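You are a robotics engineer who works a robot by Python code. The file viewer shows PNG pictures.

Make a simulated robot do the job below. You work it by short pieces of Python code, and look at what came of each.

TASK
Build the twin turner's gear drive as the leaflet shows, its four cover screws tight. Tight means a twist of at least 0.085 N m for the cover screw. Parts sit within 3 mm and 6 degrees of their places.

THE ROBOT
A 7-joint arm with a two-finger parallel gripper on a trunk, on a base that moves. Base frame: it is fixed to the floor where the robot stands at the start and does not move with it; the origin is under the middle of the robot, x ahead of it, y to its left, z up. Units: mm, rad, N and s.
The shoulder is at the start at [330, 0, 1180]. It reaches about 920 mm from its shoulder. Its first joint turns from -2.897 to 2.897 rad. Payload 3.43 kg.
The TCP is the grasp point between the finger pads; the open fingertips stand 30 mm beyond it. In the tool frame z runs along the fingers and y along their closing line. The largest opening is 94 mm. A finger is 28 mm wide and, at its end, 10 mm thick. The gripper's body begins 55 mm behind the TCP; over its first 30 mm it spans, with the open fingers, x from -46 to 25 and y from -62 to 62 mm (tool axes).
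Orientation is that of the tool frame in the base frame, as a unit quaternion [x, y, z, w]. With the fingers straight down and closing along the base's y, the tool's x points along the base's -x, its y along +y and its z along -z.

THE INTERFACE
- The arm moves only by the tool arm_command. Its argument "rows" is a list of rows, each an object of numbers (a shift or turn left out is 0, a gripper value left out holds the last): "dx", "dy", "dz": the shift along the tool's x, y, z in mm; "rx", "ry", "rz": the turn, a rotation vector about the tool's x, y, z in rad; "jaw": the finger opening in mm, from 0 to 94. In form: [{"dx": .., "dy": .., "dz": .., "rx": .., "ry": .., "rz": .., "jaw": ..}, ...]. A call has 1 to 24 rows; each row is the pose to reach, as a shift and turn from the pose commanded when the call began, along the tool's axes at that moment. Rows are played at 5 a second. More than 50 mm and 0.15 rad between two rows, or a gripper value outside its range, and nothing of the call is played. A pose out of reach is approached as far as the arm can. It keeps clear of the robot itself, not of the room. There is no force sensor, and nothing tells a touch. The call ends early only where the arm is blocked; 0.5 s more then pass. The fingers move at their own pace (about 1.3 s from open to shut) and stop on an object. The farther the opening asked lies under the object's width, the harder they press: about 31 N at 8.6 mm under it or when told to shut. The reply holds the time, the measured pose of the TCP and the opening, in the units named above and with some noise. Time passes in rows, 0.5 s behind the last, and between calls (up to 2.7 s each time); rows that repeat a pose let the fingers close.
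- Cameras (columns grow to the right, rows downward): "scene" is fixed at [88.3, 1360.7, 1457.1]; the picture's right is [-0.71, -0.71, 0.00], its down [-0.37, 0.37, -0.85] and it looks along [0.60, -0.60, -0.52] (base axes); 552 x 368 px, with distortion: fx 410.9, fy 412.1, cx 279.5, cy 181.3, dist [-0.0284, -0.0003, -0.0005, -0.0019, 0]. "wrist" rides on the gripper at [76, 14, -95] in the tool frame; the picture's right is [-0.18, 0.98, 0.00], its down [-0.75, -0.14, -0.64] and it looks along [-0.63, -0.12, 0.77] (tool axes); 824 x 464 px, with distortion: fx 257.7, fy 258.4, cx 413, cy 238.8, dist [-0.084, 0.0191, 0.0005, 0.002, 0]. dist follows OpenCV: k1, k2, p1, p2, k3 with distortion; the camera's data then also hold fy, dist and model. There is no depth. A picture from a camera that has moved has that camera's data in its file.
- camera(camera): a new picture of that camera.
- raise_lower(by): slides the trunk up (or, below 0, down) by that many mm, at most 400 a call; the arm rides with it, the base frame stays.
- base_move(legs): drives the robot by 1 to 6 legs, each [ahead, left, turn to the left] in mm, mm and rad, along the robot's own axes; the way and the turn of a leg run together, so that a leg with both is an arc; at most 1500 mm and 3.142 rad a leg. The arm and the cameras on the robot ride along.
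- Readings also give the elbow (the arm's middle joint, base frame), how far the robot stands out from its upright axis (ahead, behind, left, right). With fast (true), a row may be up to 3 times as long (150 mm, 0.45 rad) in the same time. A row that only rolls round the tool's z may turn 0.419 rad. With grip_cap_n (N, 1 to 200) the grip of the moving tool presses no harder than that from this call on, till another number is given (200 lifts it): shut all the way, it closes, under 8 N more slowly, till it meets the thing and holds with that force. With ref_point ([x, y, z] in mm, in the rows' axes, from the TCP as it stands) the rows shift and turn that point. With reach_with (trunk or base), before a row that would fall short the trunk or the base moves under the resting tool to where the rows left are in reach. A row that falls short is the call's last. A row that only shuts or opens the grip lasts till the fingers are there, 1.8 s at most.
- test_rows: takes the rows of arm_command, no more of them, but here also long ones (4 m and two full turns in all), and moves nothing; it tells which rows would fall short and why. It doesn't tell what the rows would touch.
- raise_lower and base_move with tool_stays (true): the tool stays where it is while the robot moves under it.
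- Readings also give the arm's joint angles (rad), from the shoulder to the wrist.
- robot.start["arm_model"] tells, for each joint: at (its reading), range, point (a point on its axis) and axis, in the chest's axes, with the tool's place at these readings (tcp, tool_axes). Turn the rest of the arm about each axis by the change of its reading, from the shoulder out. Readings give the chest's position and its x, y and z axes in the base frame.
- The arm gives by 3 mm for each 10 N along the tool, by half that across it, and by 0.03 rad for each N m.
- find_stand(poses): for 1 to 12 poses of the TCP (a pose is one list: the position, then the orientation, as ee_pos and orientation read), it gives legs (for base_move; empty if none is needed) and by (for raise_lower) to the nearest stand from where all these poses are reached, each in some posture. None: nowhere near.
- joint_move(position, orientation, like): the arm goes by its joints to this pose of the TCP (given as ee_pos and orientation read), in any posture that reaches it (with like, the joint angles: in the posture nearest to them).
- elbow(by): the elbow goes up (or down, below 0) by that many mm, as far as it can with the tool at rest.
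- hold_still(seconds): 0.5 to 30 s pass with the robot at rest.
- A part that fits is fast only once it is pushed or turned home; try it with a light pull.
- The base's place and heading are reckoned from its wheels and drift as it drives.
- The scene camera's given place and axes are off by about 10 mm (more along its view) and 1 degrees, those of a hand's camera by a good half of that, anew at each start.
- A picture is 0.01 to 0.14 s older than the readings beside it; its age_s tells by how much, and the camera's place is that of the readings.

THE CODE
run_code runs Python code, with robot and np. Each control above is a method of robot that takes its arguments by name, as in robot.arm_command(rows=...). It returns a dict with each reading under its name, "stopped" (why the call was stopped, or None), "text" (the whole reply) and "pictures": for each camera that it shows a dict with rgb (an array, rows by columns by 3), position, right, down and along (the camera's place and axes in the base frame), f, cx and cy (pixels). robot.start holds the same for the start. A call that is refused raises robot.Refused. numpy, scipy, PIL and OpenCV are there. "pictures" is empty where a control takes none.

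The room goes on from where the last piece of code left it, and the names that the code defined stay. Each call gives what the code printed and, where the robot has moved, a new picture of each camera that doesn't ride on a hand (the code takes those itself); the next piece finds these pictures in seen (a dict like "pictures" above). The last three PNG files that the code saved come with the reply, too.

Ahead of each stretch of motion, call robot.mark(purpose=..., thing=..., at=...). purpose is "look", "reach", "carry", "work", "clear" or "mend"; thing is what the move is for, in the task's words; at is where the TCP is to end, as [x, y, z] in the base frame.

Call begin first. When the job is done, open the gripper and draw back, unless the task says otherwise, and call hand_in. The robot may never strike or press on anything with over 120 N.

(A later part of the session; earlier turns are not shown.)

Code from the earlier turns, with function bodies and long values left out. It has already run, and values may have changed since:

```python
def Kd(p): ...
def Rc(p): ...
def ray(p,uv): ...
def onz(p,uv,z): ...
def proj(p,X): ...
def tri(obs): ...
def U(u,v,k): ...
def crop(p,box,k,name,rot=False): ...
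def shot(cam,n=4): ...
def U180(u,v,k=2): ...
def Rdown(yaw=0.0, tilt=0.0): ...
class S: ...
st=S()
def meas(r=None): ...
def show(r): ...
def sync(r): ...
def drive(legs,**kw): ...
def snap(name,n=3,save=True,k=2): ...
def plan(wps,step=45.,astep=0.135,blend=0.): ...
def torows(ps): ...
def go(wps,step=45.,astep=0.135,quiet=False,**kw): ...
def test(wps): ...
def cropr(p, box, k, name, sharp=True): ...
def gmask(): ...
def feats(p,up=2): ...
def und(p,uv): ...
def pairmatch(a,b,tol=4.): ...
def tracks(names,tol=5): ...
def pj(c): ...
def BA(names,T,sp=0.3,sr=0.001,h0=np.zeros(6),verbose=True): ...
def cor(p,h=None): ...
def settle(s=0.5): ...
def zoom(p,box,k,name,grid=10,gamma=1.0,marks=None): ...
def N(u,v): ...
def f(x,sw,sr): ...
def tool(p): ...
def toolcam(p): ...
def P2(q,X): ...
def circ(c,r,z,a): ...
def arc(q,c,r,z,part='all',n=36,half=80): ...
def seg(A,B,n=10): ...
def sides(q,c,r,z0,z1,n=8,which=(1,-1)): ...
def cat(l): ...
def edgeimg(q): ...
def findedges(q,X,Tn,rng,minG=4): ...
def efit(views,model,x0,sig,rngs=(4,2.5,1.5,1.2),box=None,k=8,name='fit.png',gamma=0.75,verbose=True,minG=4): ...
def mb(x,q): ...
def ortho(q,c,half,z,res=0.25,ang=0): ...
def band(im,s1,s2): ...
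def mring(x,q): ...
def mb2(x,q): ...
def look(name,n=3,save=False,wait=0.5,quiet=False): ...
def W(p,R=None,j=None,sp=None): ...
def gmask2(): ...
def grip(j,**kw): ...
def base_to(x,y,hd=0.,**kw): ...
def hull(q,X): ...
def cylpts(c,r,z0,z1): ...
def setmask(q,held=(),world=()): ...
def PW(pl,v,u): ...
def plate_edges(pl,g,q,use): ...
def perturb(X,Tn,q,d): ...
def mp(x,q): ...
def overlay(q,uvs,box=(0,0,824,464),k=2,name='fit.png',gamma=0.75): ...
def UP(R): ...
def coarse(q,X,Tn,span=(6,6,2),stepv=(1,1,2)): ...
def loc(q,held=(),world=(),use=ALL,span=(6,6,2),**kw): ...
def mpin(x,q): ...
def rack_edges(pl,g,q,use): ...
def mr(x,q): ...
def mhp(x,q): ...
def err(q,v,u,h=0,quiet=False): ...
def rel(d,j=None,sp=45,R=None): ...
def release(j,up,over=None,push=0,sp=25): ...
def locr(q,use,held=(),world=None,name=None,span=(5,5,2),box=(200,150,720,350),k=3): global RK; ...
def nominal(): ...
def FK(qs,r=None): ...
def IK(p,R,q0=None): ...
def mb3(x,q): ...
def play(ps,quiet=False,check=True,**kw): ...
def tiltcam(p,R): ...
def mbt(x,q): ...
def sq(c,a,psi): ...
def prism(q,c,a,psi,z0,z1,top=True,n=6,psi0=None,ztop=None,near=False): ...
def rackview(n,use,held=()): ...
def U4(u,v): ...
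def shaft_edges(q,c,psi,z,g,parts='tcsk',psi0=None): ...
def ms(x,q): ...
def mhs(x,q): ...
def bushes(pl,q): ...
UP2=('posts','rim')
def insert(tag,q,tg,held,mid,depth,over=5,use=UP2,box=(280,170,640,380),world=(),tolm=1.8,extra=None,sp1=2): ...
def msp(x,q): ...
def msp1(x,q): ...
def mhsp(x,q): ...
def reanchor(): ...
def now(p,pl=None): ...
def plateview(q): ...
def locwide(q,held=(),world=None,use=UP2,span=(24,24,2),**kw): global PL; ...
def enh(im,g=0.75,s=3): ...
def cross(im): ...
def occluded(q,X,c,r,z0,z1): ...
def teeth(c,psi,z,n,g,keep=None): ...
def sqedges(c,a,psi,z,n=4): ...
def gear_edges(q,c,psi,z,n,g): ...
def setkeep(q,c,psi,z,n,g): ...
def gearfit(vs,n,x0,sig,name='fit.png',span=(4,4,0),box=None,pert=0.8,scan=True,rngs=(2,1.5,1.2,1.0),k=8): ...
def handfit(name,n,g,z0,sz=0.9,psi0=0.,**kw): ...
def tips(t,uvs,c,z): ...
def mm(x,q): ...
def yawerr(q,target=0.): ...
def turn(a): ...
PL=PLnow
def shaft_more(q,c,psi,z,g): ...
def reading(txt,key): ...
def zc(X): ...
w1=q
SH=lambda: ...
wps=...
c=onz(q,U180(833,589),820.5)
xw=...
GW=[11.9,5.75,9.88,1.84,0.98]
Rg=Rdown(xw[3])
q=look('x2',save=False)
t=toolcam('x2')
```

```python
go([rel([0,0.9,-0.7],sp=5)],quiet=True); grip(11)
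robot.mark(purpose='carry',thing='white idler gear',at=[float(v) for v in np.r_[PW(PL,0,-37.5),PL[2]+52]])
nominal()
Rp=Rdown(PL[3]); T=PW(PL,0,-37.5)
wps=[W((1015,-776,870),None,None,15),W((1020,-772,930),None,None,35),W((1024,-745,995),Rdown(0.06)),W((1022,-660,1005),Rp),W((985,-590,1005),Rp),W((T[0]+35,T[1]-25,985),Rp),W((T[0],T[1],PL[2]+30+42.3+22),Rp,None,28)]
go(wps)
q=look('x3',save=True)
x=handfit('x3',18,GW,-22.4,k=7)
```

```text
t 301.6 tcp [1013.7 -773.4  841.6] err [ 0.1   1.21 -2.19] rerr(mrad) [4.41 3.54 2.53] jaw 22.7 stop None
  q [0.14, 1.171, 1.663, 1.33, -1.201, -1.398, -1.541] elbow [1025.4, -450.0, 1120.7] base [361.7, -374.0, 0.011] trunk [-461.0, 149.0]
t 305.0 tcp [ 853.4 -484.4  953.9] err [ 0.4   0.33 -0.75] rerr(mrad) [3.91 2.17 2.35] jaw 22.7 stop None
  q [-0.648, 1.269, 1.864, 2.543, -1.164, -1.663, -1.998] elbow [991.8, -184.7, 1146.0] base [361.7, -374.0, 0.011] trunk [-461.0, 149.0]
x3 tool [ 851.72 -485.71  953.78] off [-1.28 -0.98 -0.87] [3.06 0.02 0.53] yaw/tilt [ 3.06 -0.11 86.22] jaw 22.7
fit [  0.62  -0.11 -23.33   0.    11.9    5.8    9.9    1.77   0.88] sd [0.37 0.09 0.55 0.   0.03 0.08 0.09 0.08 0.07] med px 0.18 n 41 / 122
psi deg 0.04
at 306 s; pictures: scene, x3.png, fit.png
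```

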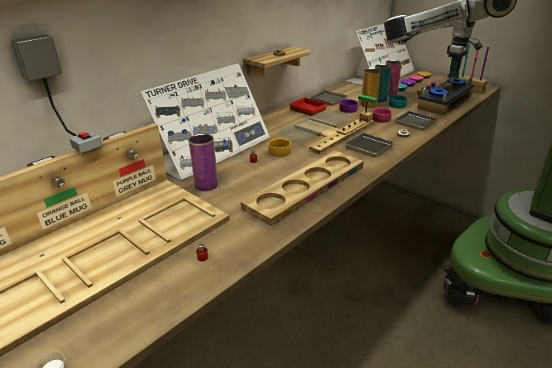

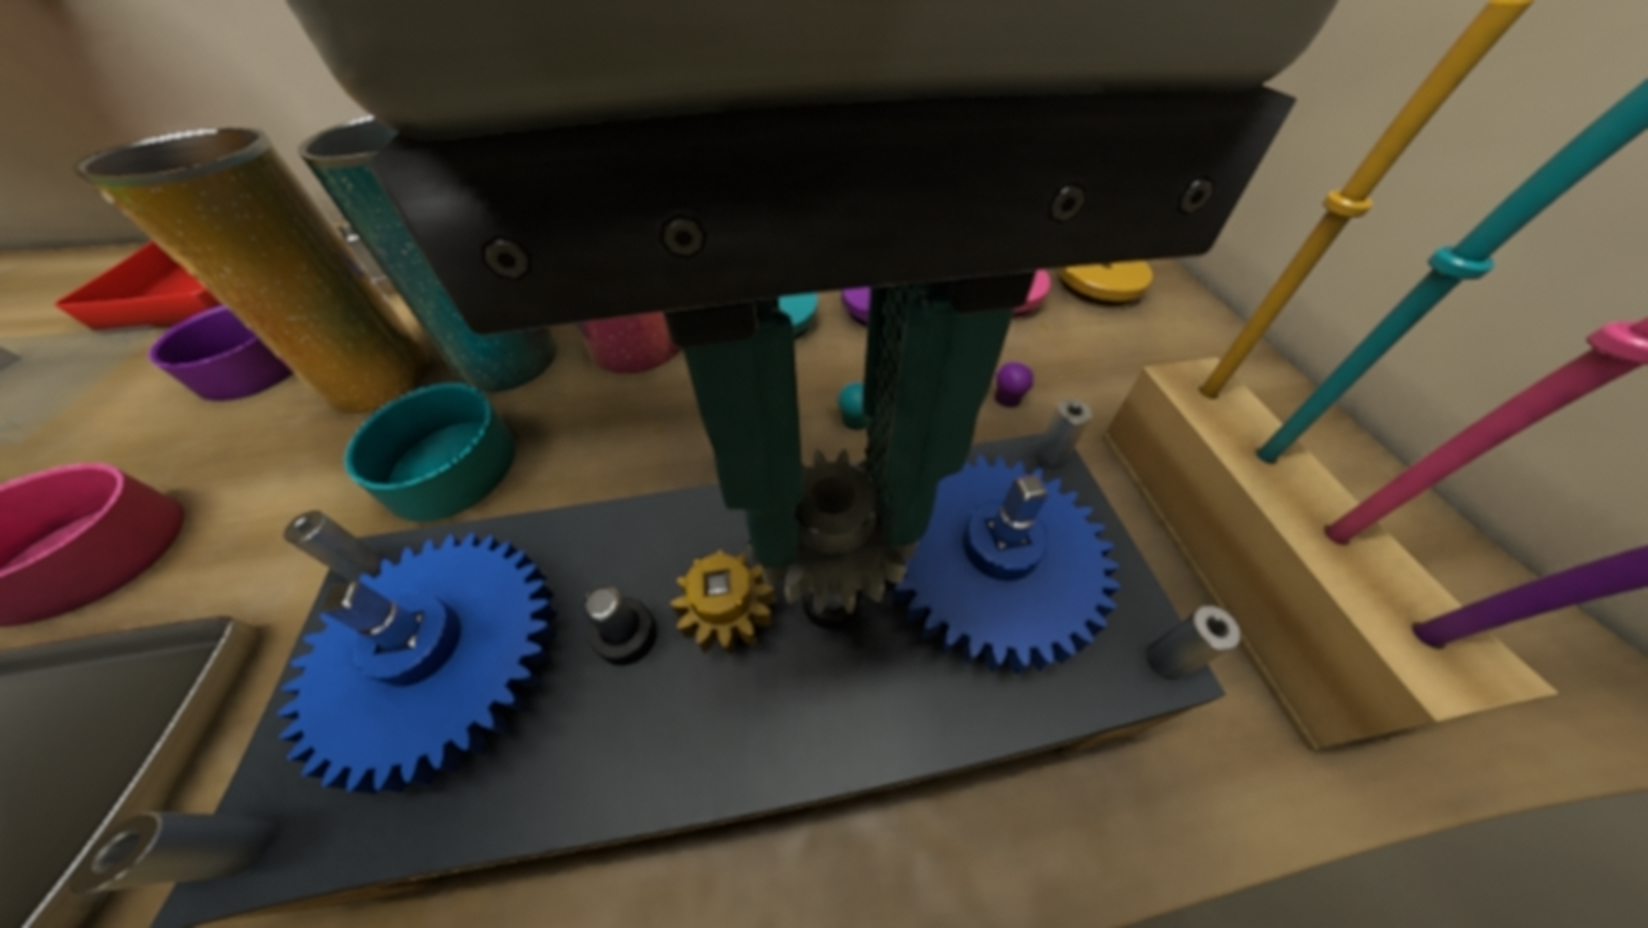

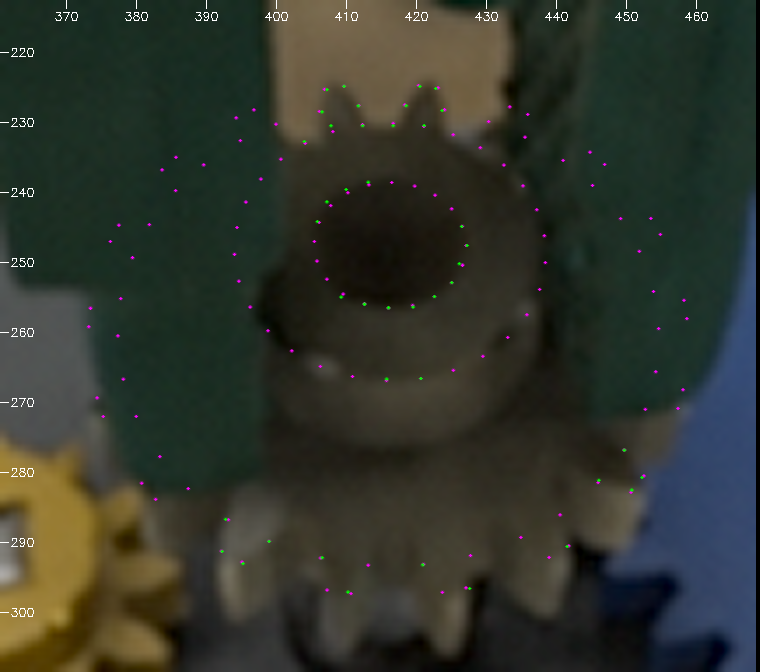

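```python
hold=np.array([0.1,-0.12,-42.5]); hpsi=0.0
HELDW=[((0,0),25.5,-43,-32),((0,0),12.5,-33,-22)]
loc(q,HELDW,SH(),use=UP2,span=(3,3,2),name='fit.png'); e=err(q,0,-37.5,30); ye=yawerr(q)
# pin tops in the earlier picture
q0=cor('g2done'); PLs=PL.copy(); loc(q0,(),SH(),use=UP2,span=(3,3,2)); pv=plateview(q0); PL=PLs
ims=[]
for u in(-37.5,37.5):
    xx=efit([pv],lambda x,p:cat([arc(p,x[:2],x[3],x[2]-0.5,'far',n=24,half=85),sides(p,x[:2],5.5,14,27,n=5),arc(p,x[4:6],x[6],10,'near',n=20,half=100)]),[0,u,30,5.4,0,u,10],[1,1,.2,.3,1,1,1],rngs=(2,1.5,1),name='p%d.png'%(u>0),k=12)
```

```text
plate [ 850.05 -447.6   860.73] yaw 0.0837 tilt [-4.13  0.23] n 143 / 202 med 0.17
part-target [-1.32 -0.1  20.52]
yaw error deg 0.14
plate [ 849.79 -447.33  860.37] yaw 0.0857 tilt [-5.    0.53] n 94 / 202 med 0.17
fit [ -0.95 -37.91  29.97   4.81  -0.8  -38.09  10.61] sd [0.21 0.16 0.2  0.15 0.22 0.22 0.17] med px 0.10 n 23 / 32
fit [ 0.14 37.48 30.01  5.82 -0.55 37.27 10.88] sd [0.21 0.26 0.2  0.16 0.17 0.25 0.15] med px 0.13 n 25 / 32
at 306 s; pictures: fit.png, p0.png, p1.png
```

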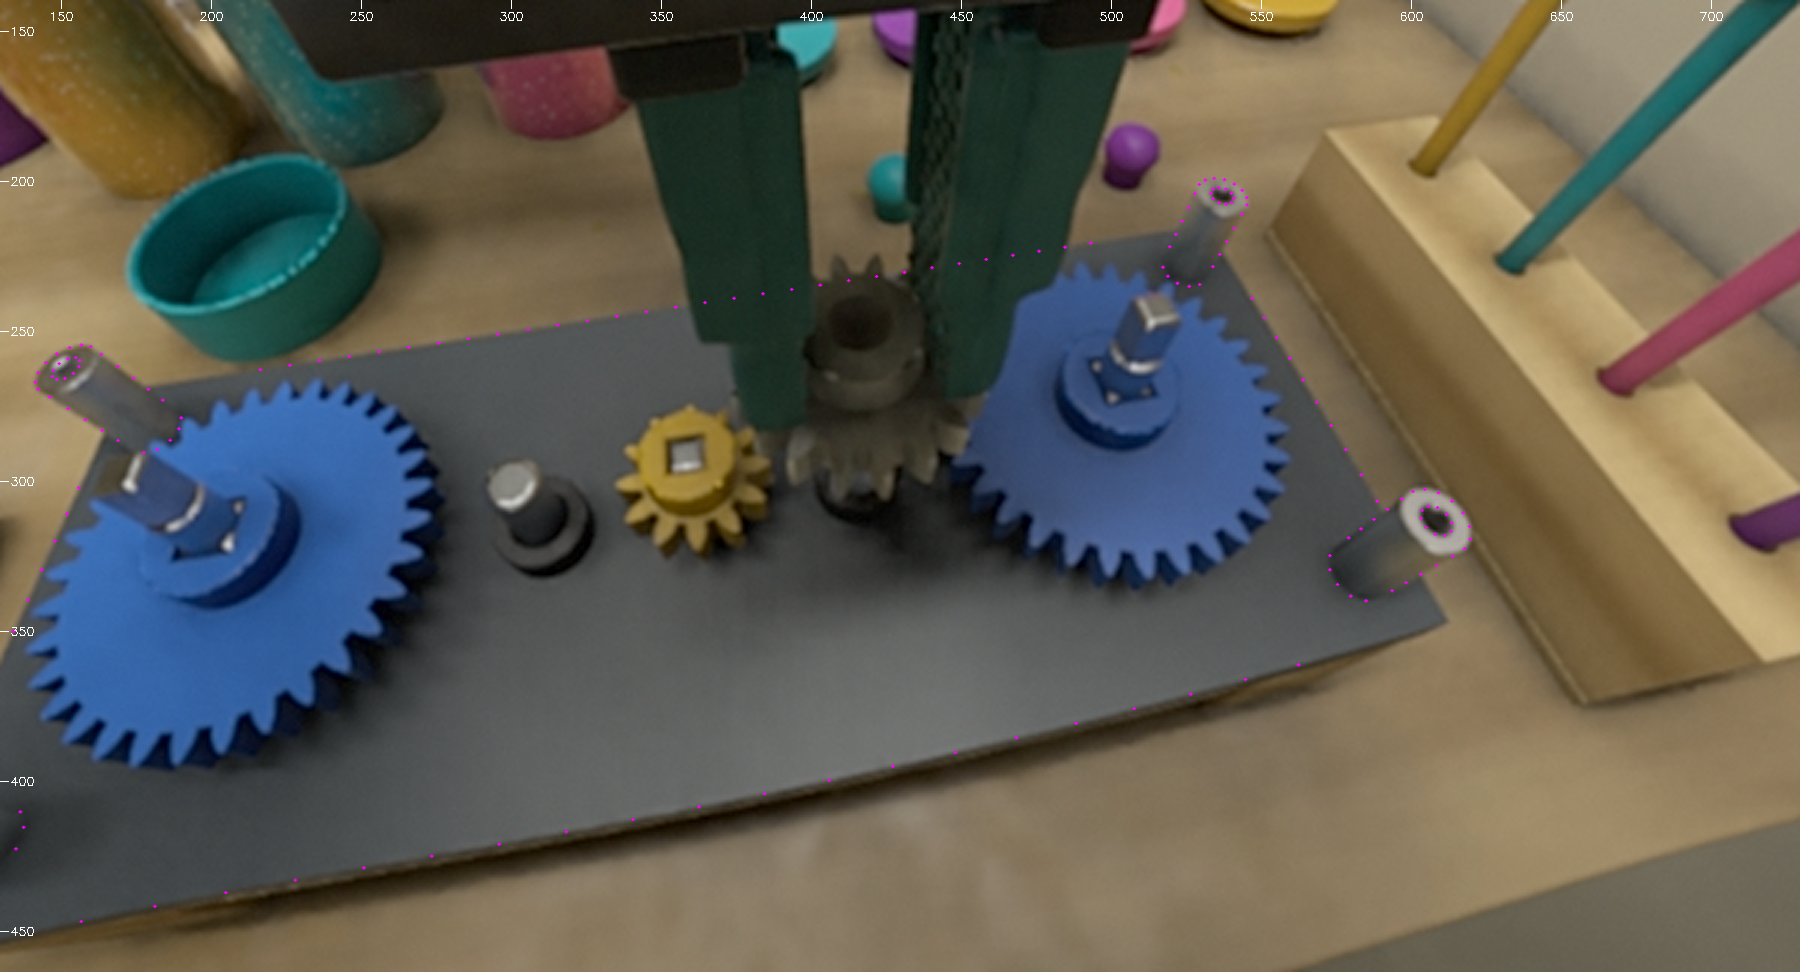

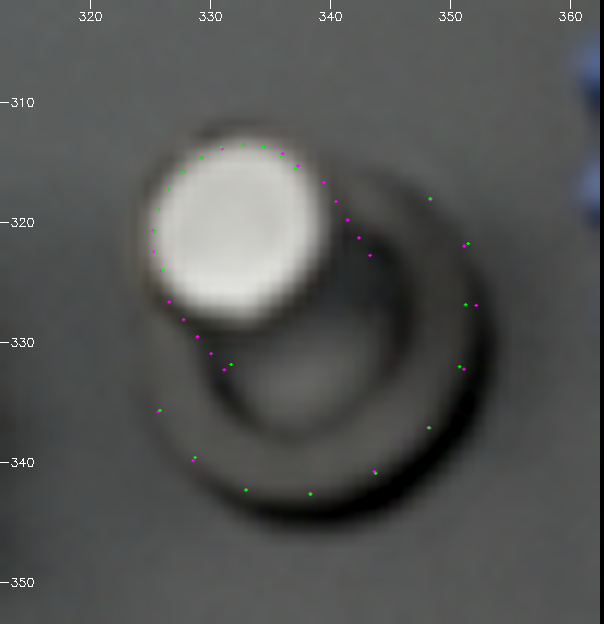

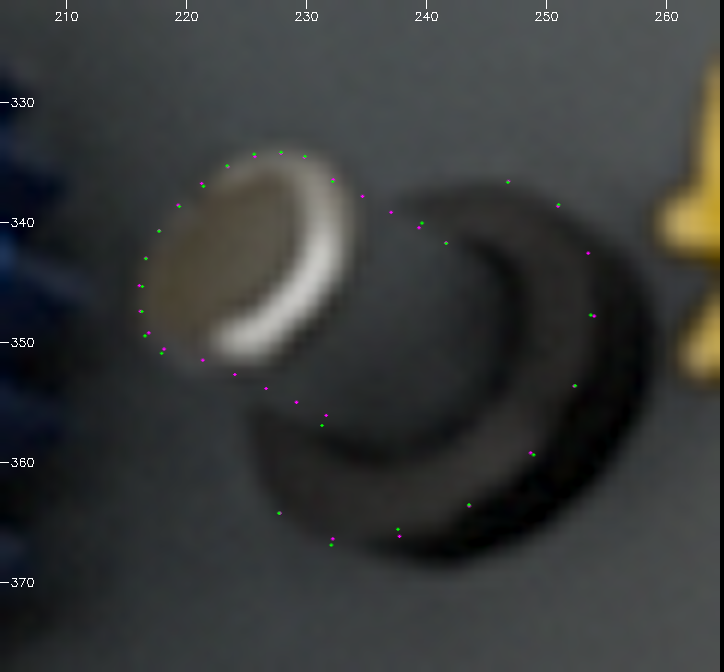

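```python
tg=(-0.3,-37.7,30)
e=err(q,*tg)
go([rel(-e+[0,0,4.5],sp=9,R=turn(-ye))],quiet=True)
q=look('x4',quiet=True); loc(q,HELDW,SH(),use=UP2,span=(3,3,2)); e=err(q,*tg); ye=yawerr(q)
go([rel(-e+[0,0,2.2],sp=3),rel(-e+[0,0,-7],sp=2.5)],quiet=True)
q=look('x5',quiet=True); loc(q,HELDW,SH(),use=UP2,span=(3,3,2),name='fit.png',box=(280,170,640,380),k=4); e=err(q,*tg); ye=yawerr(q)
```

```text
part-target [-1.04  0.13 20.52]
plate [ 849.48 -446.56  861.11] yaw 0.0863 tilt [-4.19  1.65] n 129 / 202 med 0.17
part-target [ 0.08 -0.15  4.66]
yaw error deg 0.12
plate [ 849.93 -446.81  861.43] yaw 0.0851 tilt [-4.86  1.75] n 124 / 202 med 0.20
part-target [-0.35  0.29 -7.46]
yaw error deg 0.13
at 309 s; pictures: scene, fit.png
```

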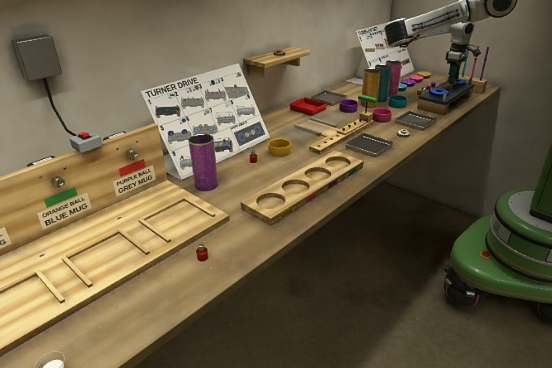

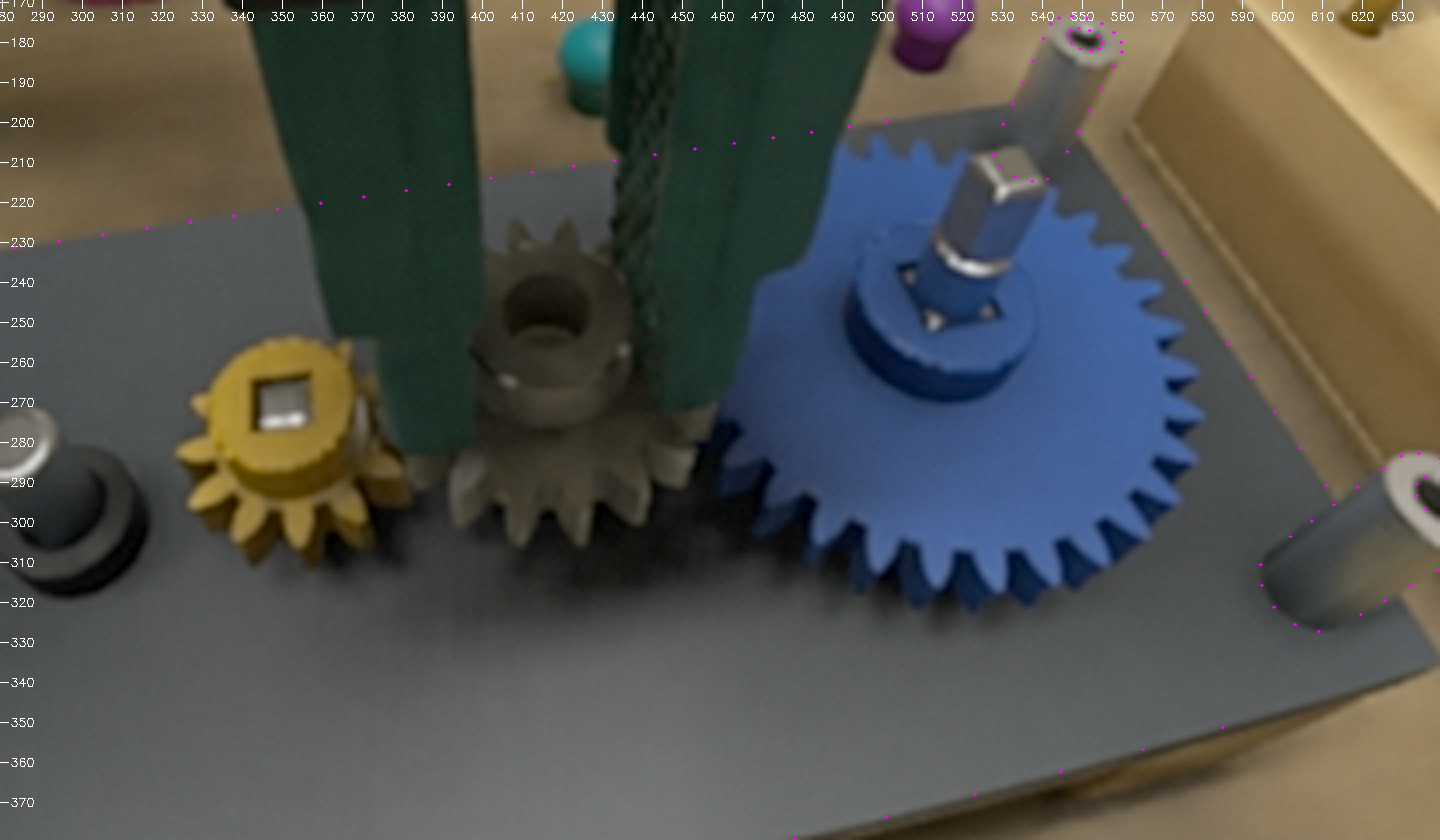

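```python
go([rel([0.2,-0.1,-20-3.5-e[2]],sp=2.8)],quiet=True)
q=look('x6',quiet=True); loc(q,HELDW,SH(),use=UP2,span=(3,3,2),name='z.png',box=(280,170,640,380),k=4); e=err(q,*tg); ye=yawerr(q)
x=handfit('x6',18,GW,-22.4,k=7)
```

```text
plate [ 850.11 -447.05  862.04] yaw 0.0847 tilt [-2.91  1.84] n 119 / 202 med 0.20
part-target [ -0.04   0.22 -19.55]
yaw error deg 0.14
fit [  0.42  -0.07 -23.18  -0.    11.9    5.63   9.89   1.84   0.99] sd [0.39 0.1  0.59 0.   0.03 0.07 0.1  0.08 0.08] med px 0.13 n 40 / 122
psi deg -0.25
at 311 s; pictures: scene, z.png, fit.png
```

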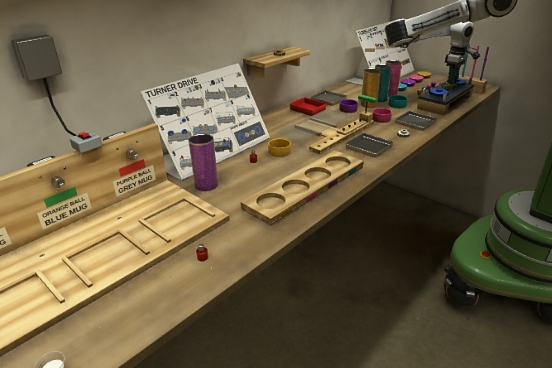

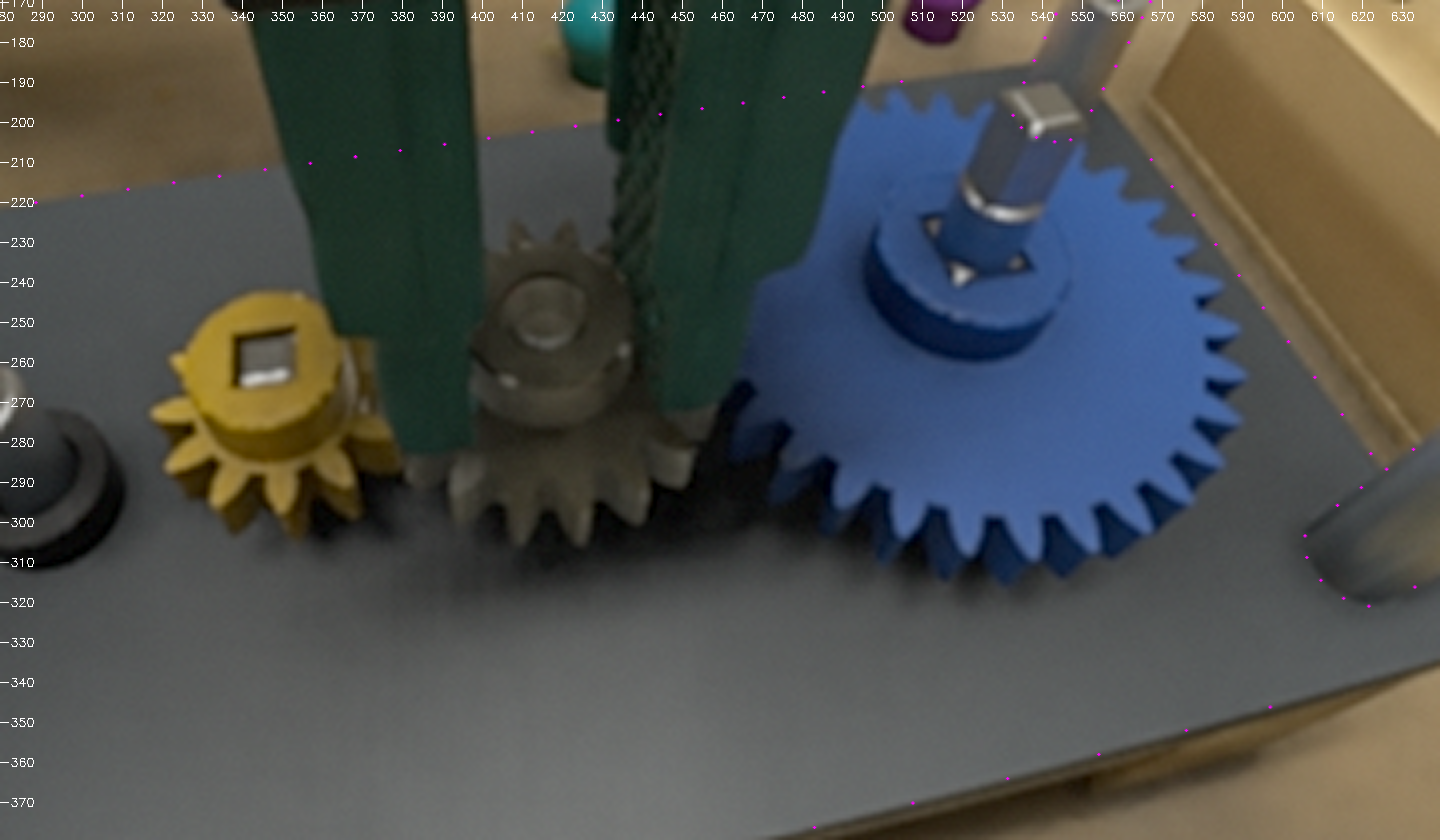

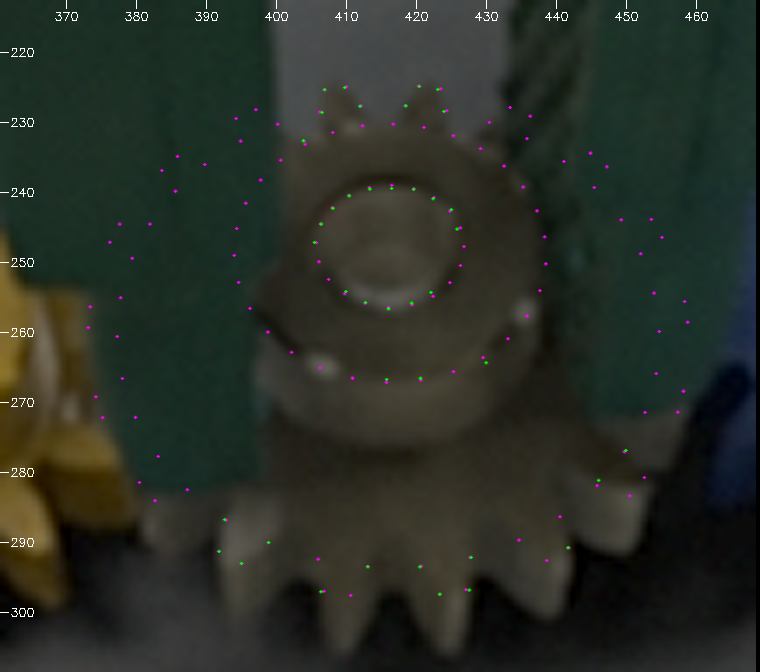

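```python
robot.mark(purpose='clear',thing='white idler gear',at=[float(v) for v in st.p+[0,0,70]])
go(release(28.5,25,3.5,sp=14)+[rel([0,8,75],36)],quiet=True)
GEARS=[(100,43.5),(-100,43.5),(-37.5,25.5)]
nominal()
w1=now([776,-23,820.5]); print(w1)
robot.mark(purpose='reach',thing='white idler gear',at=[float(w1[0]),float(w1[1]),843])
go([W((845,-250,990),Rdown(0.1),40),W((w1[0]+10,w1[1]-70,960),Rdown(0.1),40),W((w1[0],w1[1],900),Rdown(0.1),40,30)])
q=look('y1',save=True)
```

```text
would fall short: row 6 (row 6: joint 4 at its end (1 is at the shoulder); short by 11.0 mm and 0.0 rad; the last pose is in reach with the trunk moved by 50.0 mm; with reach_with the robot looks for a place from which the rows are in reach)
Traceback (most recent call last):
  File "code126", line 2, in <module>
    go(release(28.5,25,3.5,sp=14)+[rel([0,8,75],36)],quiet=True)
    ~~^^^^^^^^^^^^^^^^^^^^^^^^^^^^^^^^^^^^^^^^^^^^^^^^^^^^^^^^^^
  File "code6", line 38, in go
    def go(wps,step=45.,astep=0.135,quiet=False,**kw): return play(plan(wps,step,astep),quiet,**kw)
                                                              ~~~~^^^^^^^^^^^^^^^^^^^^^^^^^^^^^^^^^
  File "code54", line 8, in play
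    if 'every row is in reach' not in tt: print(tt); raise RuntimeError('not in reach')
                                                     ^^^^^^^^^^^^^^^^^^^^^^^^^^^^^^^^^^
RuntimeError: not in reach
at 311 s; pictures: scene
```

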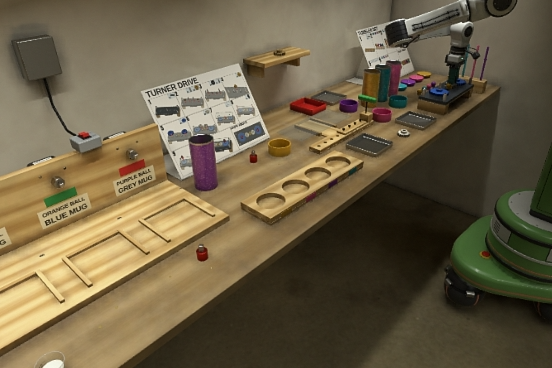

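```python
w1=now([776,-23,820.5]); print(w1)
wa=release(28.5,25,3.5,sp=14)
wb=[W((915,-450,962),Rdown(0.09),36),W((925,-330,968),Rdown(0.09),40),W((870,-170,968),Rdown(0.1),40),W((w1[0]+12,w1[1]-45,945),Rdown(0.1),40),W((w1[0],w1[1],900),Rdown(0.1),40,30)]
test(wa+wb)
robot.mark(purpose='clear',thing='white idler gear',at=[float(v) for v in st.p+[0,0,28]])
go(wa,quiet=True)
GEARS=[(100,43.5),(-100,43.5),(-37.5,25.5)]
nominal()
wb=[W((915,-450,962),Rdown(0.09),36),W((925,-330,968),Rdown(0.09),40),W((870,-170,968),Rdown(0.1),40),W((w1[0]+12,w1[1]-45,945),Rdown(0.1),40),W((w1[0],w1[1],900),Rdown(0.1),40,30)]
robot.mark(purpose='reach',thing='white idler gear',at=[float(w1[0]),float(w1[1]),843])
go(wb)
q=look('y1',save=True)
```

```text
[785.64   4.03 820.5 ]
every row is in reach
t 315.6 tcp [785.5   6.2 901.3] err [-0.14  2.17  1.3 ] rerr(mrad) [ 0.2  -3.99  2.01] jaw 39.8 stop None
  q [-2.232, 1.515, 1.995, 1.883, -1.379, -1.185, 0.209] elbow [489.5, -60.0, 1237.2] base [361.7, -374.0, 0.011] trunk [-461.0, 149.0]
y1 tool [783.79   5.23 901.07] off [-1.85  1.2   1.07] [ 0.26 -4.78  3.21] yaw/tilt [  0.02  -4.79 103.21] jaw 39.8
at 316 s; pictures: scene, y1.png
```

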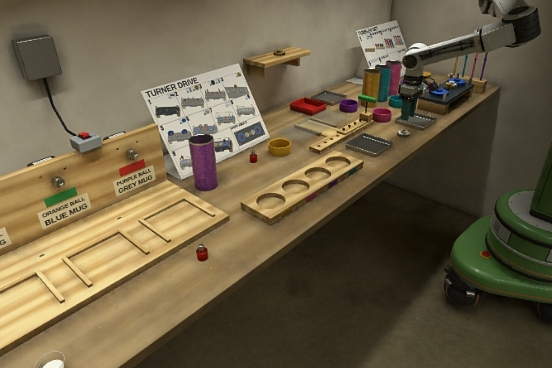

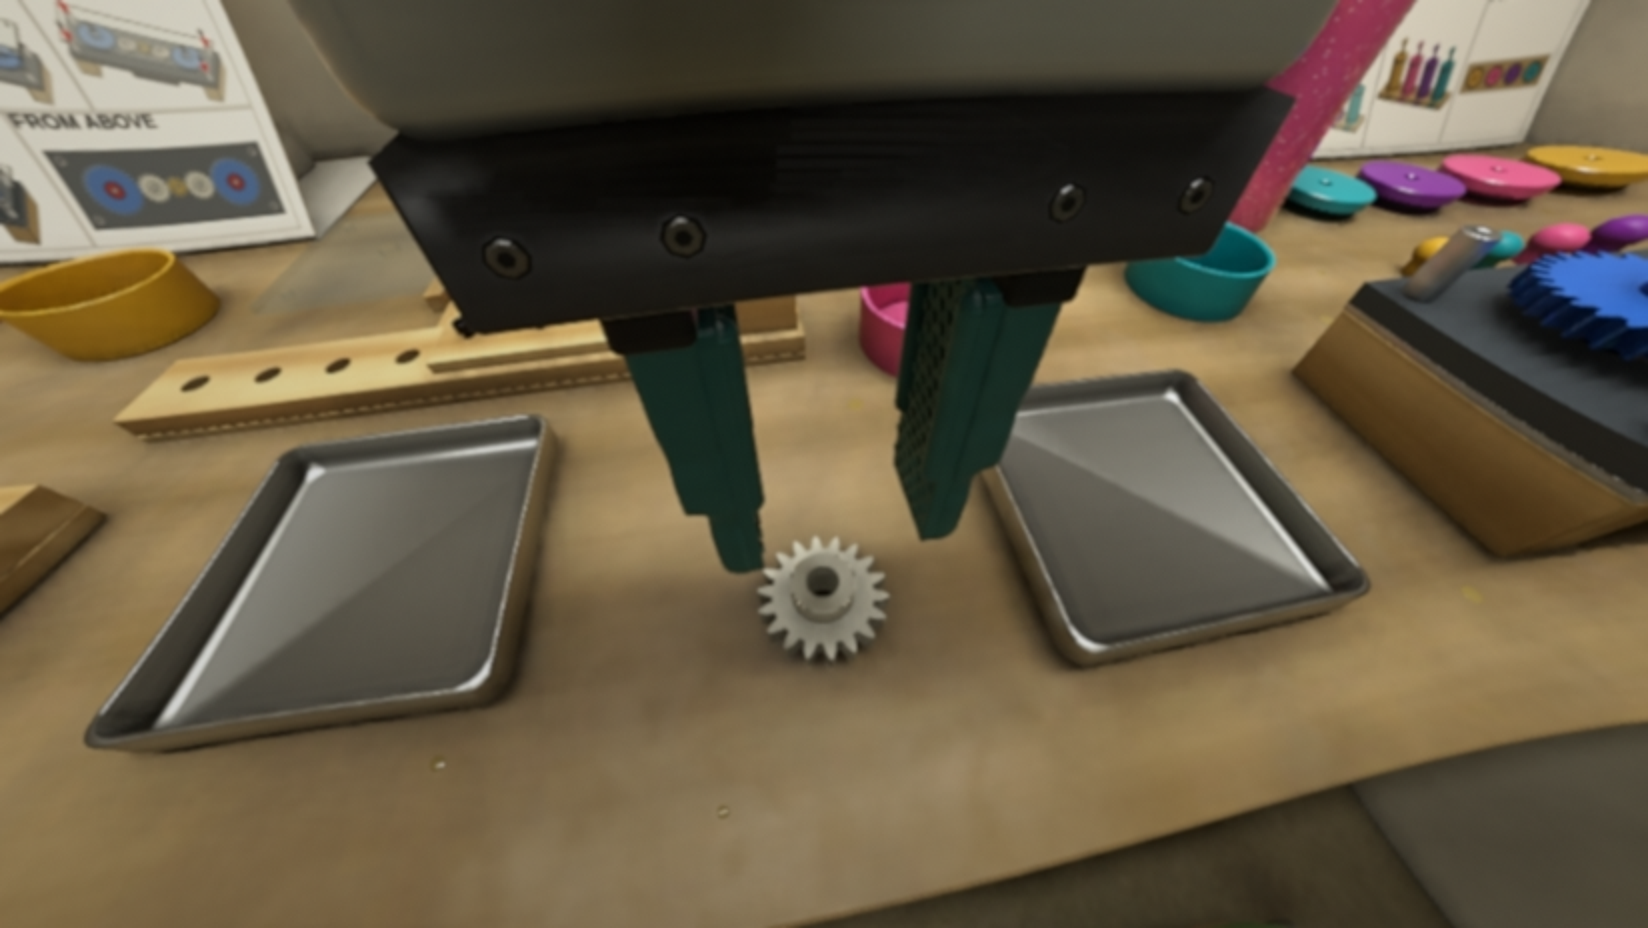

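```python
setmask(q)
c=onz(q,U180(822,581),820.8)
xw=gearfit([q],18,[c[0],c[1],820.8,0.1,*GW],[3,3,1,.2,.2,.2,.1,.1,.1],span=(2,2,0),name='z.png',k=8)
Rg=Rdown(xw[3])
go([W((xw[0],xw[1],860),Rg,34,20),W((xw[0],xw[1],843.3),Rg,34,9)])
q=look('y2',save=False)
t=toolcam('y2'); t['mask']=setmask(q)['mask']
x=gearfit([t],18,[0,0,-22.5,0,*GW],[3,3,1.5,.1,.1,.1,.1,.1,.1],span=(3,3,0),scan=False,name='fit.png',k=7)
```

```text
fit [787.56   7.84 820.57   0.04  11.87   5.82   9.84   1.82   0.99] sd [0.37 0.05 0.78 0.   0.1  0.07 0.09 0.06 0.06] med px 0.13 n 108 / 122
psi deg 2.49
t 317.5 tcp [789.1   7.4 843.7] err [-0.3   0.76  1.47] rerr(mrad) [ 2.21 -2.74 -0.33] jaw 34.2 stop None
  q [-2.19, 1.419, 2.065, 1.785, -1.29, -1.134, 0.276] elbow [504.0, -55.4, 1195.8] base [361.7, -374.0, 0.011] trunk [-467.0, 143.0]
y2 tool [788.25   6.8  843.21] off [-1.15  0.17  0.98] [ 3.42 -1.49 -3.58] yaw/tilt [ 3.24  3.22 36.75] jaw 34.2
fit [ -0.84   0.47 -23.97   0.    11.89   5.8    9.83   1.82   0.94] sd [0.4  0.1  0.62 0.   0.08 0.07 0.09 0.06 0.07] med px 0.10 n 72 / 122
psi deg 0.26
at 318 s; pictures: scene, z.png, fit.png
```

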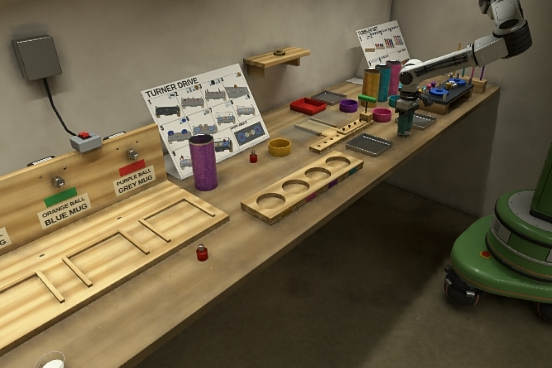

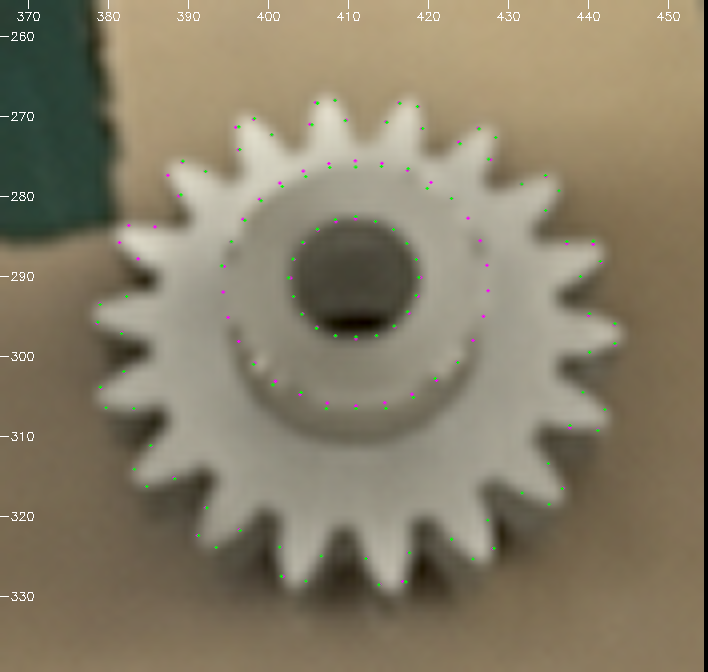

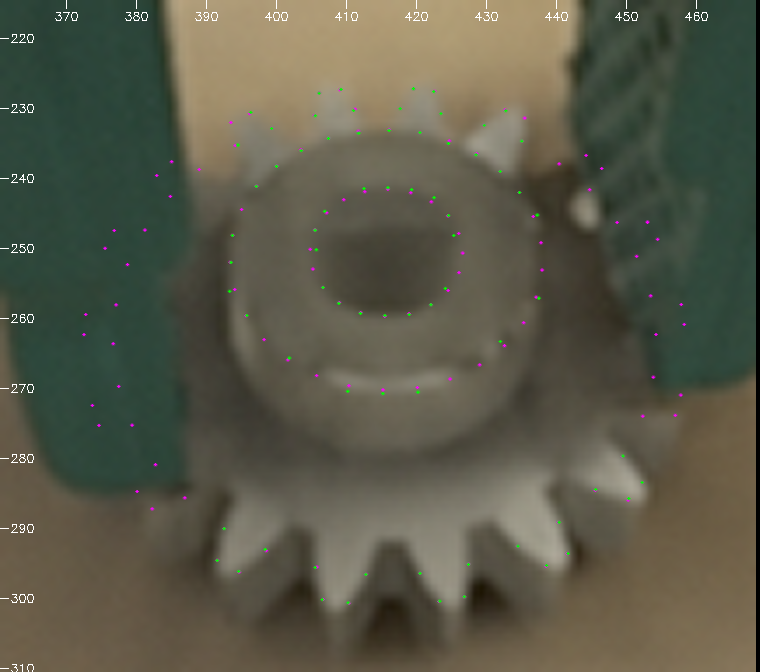

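```python
go([rel([-1.1,0.5,-0.9],sp=5)],quiet=True); grip(11)
T=PW(PL,0,37.5); Rp=Rdown(PL[3])
robot.mark(purpose='carry',thing='white idler gear',at=[float(T[0]),float(T[1]),float(PL[2]+52)])
go([rel([0,0,25],sp=14),rel([60,-30,90]),rel([125,-130,128],R=Rp)],quiet=True)
bx,by,bh=st.r['robot x, y, heading']
base_to(bx-80,by,bh)
nominal()
go([W((850,-300,972),Rp),W((T[0],T[1]+15,968),Rp),W((T[0],T[1],PL[2]+30+42.5+22),Rp,None,20)])
q=look('y3',save=True)
x=handfit('y3',18,GW,-22.6,k=7)
locwide(q,HELDW,span=(9,9,2),name='z.png')
```

```text
t 319.5 tcp [789.3   8.8 843.6] err [1.   1.66 2.27] rerr(mrad) [ 2.21 -2.74 -0.33] jaw 22.9 stop None
  q [-2.194, 1.419, 2.065, 1.782, -1.29, -1.133, 0.281] elbow [502.0, -58.7, 1196.9] base [361.7, -374.0, 0.011] trunk [-467.0, 143.0]
t 322.6 tcp [ 832.1 -122.2  972.6] err [ 0.66 -0.31  1.76] rerr(mrad) [-0.01  1.4   1.06] jaw 22.9 stop None
  q [-1.868, 1.573, 1.827, 2.145, -1.429, -1.356, -0.368] elbow [533.3, -5.2, 1253.0] base [281.9, -377.8, 0.006] trunk [-456.0, 154.0]
t 324.8 tcp [ 848.6 -410.5  957.2] err [ 1.67 -0.82  0.66] rerr(mrad) [1.91 2.08 1.36] jaw 22.9 stop None
  q [-1.04, 1.292, 1.78, 2.424, -1.232, -1.649, -1.477] elbow [814.9, -81.3, 1148.4] base [281.7, -377.8, 0.006] trunk [-456.0, 154.0]
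y3 tool [ 848.34 -412.86  955.88] off [ 1.41 -3.18 -0.67] [-0.06  2.93  0.86] yaw/tilt [ 0.07  2.93 85.53] jaw 22.9
fit [  0.77  -0.07 -23.61   0.01  11.89   5.87   9.89   1.82   0.95] sd [0.35 0.09 0.51 0.   0.03 0.07 0.09 0.07 0.07] med px 0.14 n 49 / 122
psi deg 0.31
plate [ 849.89 -448.26  860.48] yaw 0.0860 tilt [-2.68  1.23] n 146 / 202 med 0.17
plate [ 849.9  -448.25  860.49] yaw 0.0860 tilt [-2.71  1.25] n 147 / 202 med 0.17
at 325 s; pictures: scene, y3.png, fit.png, z.png
```

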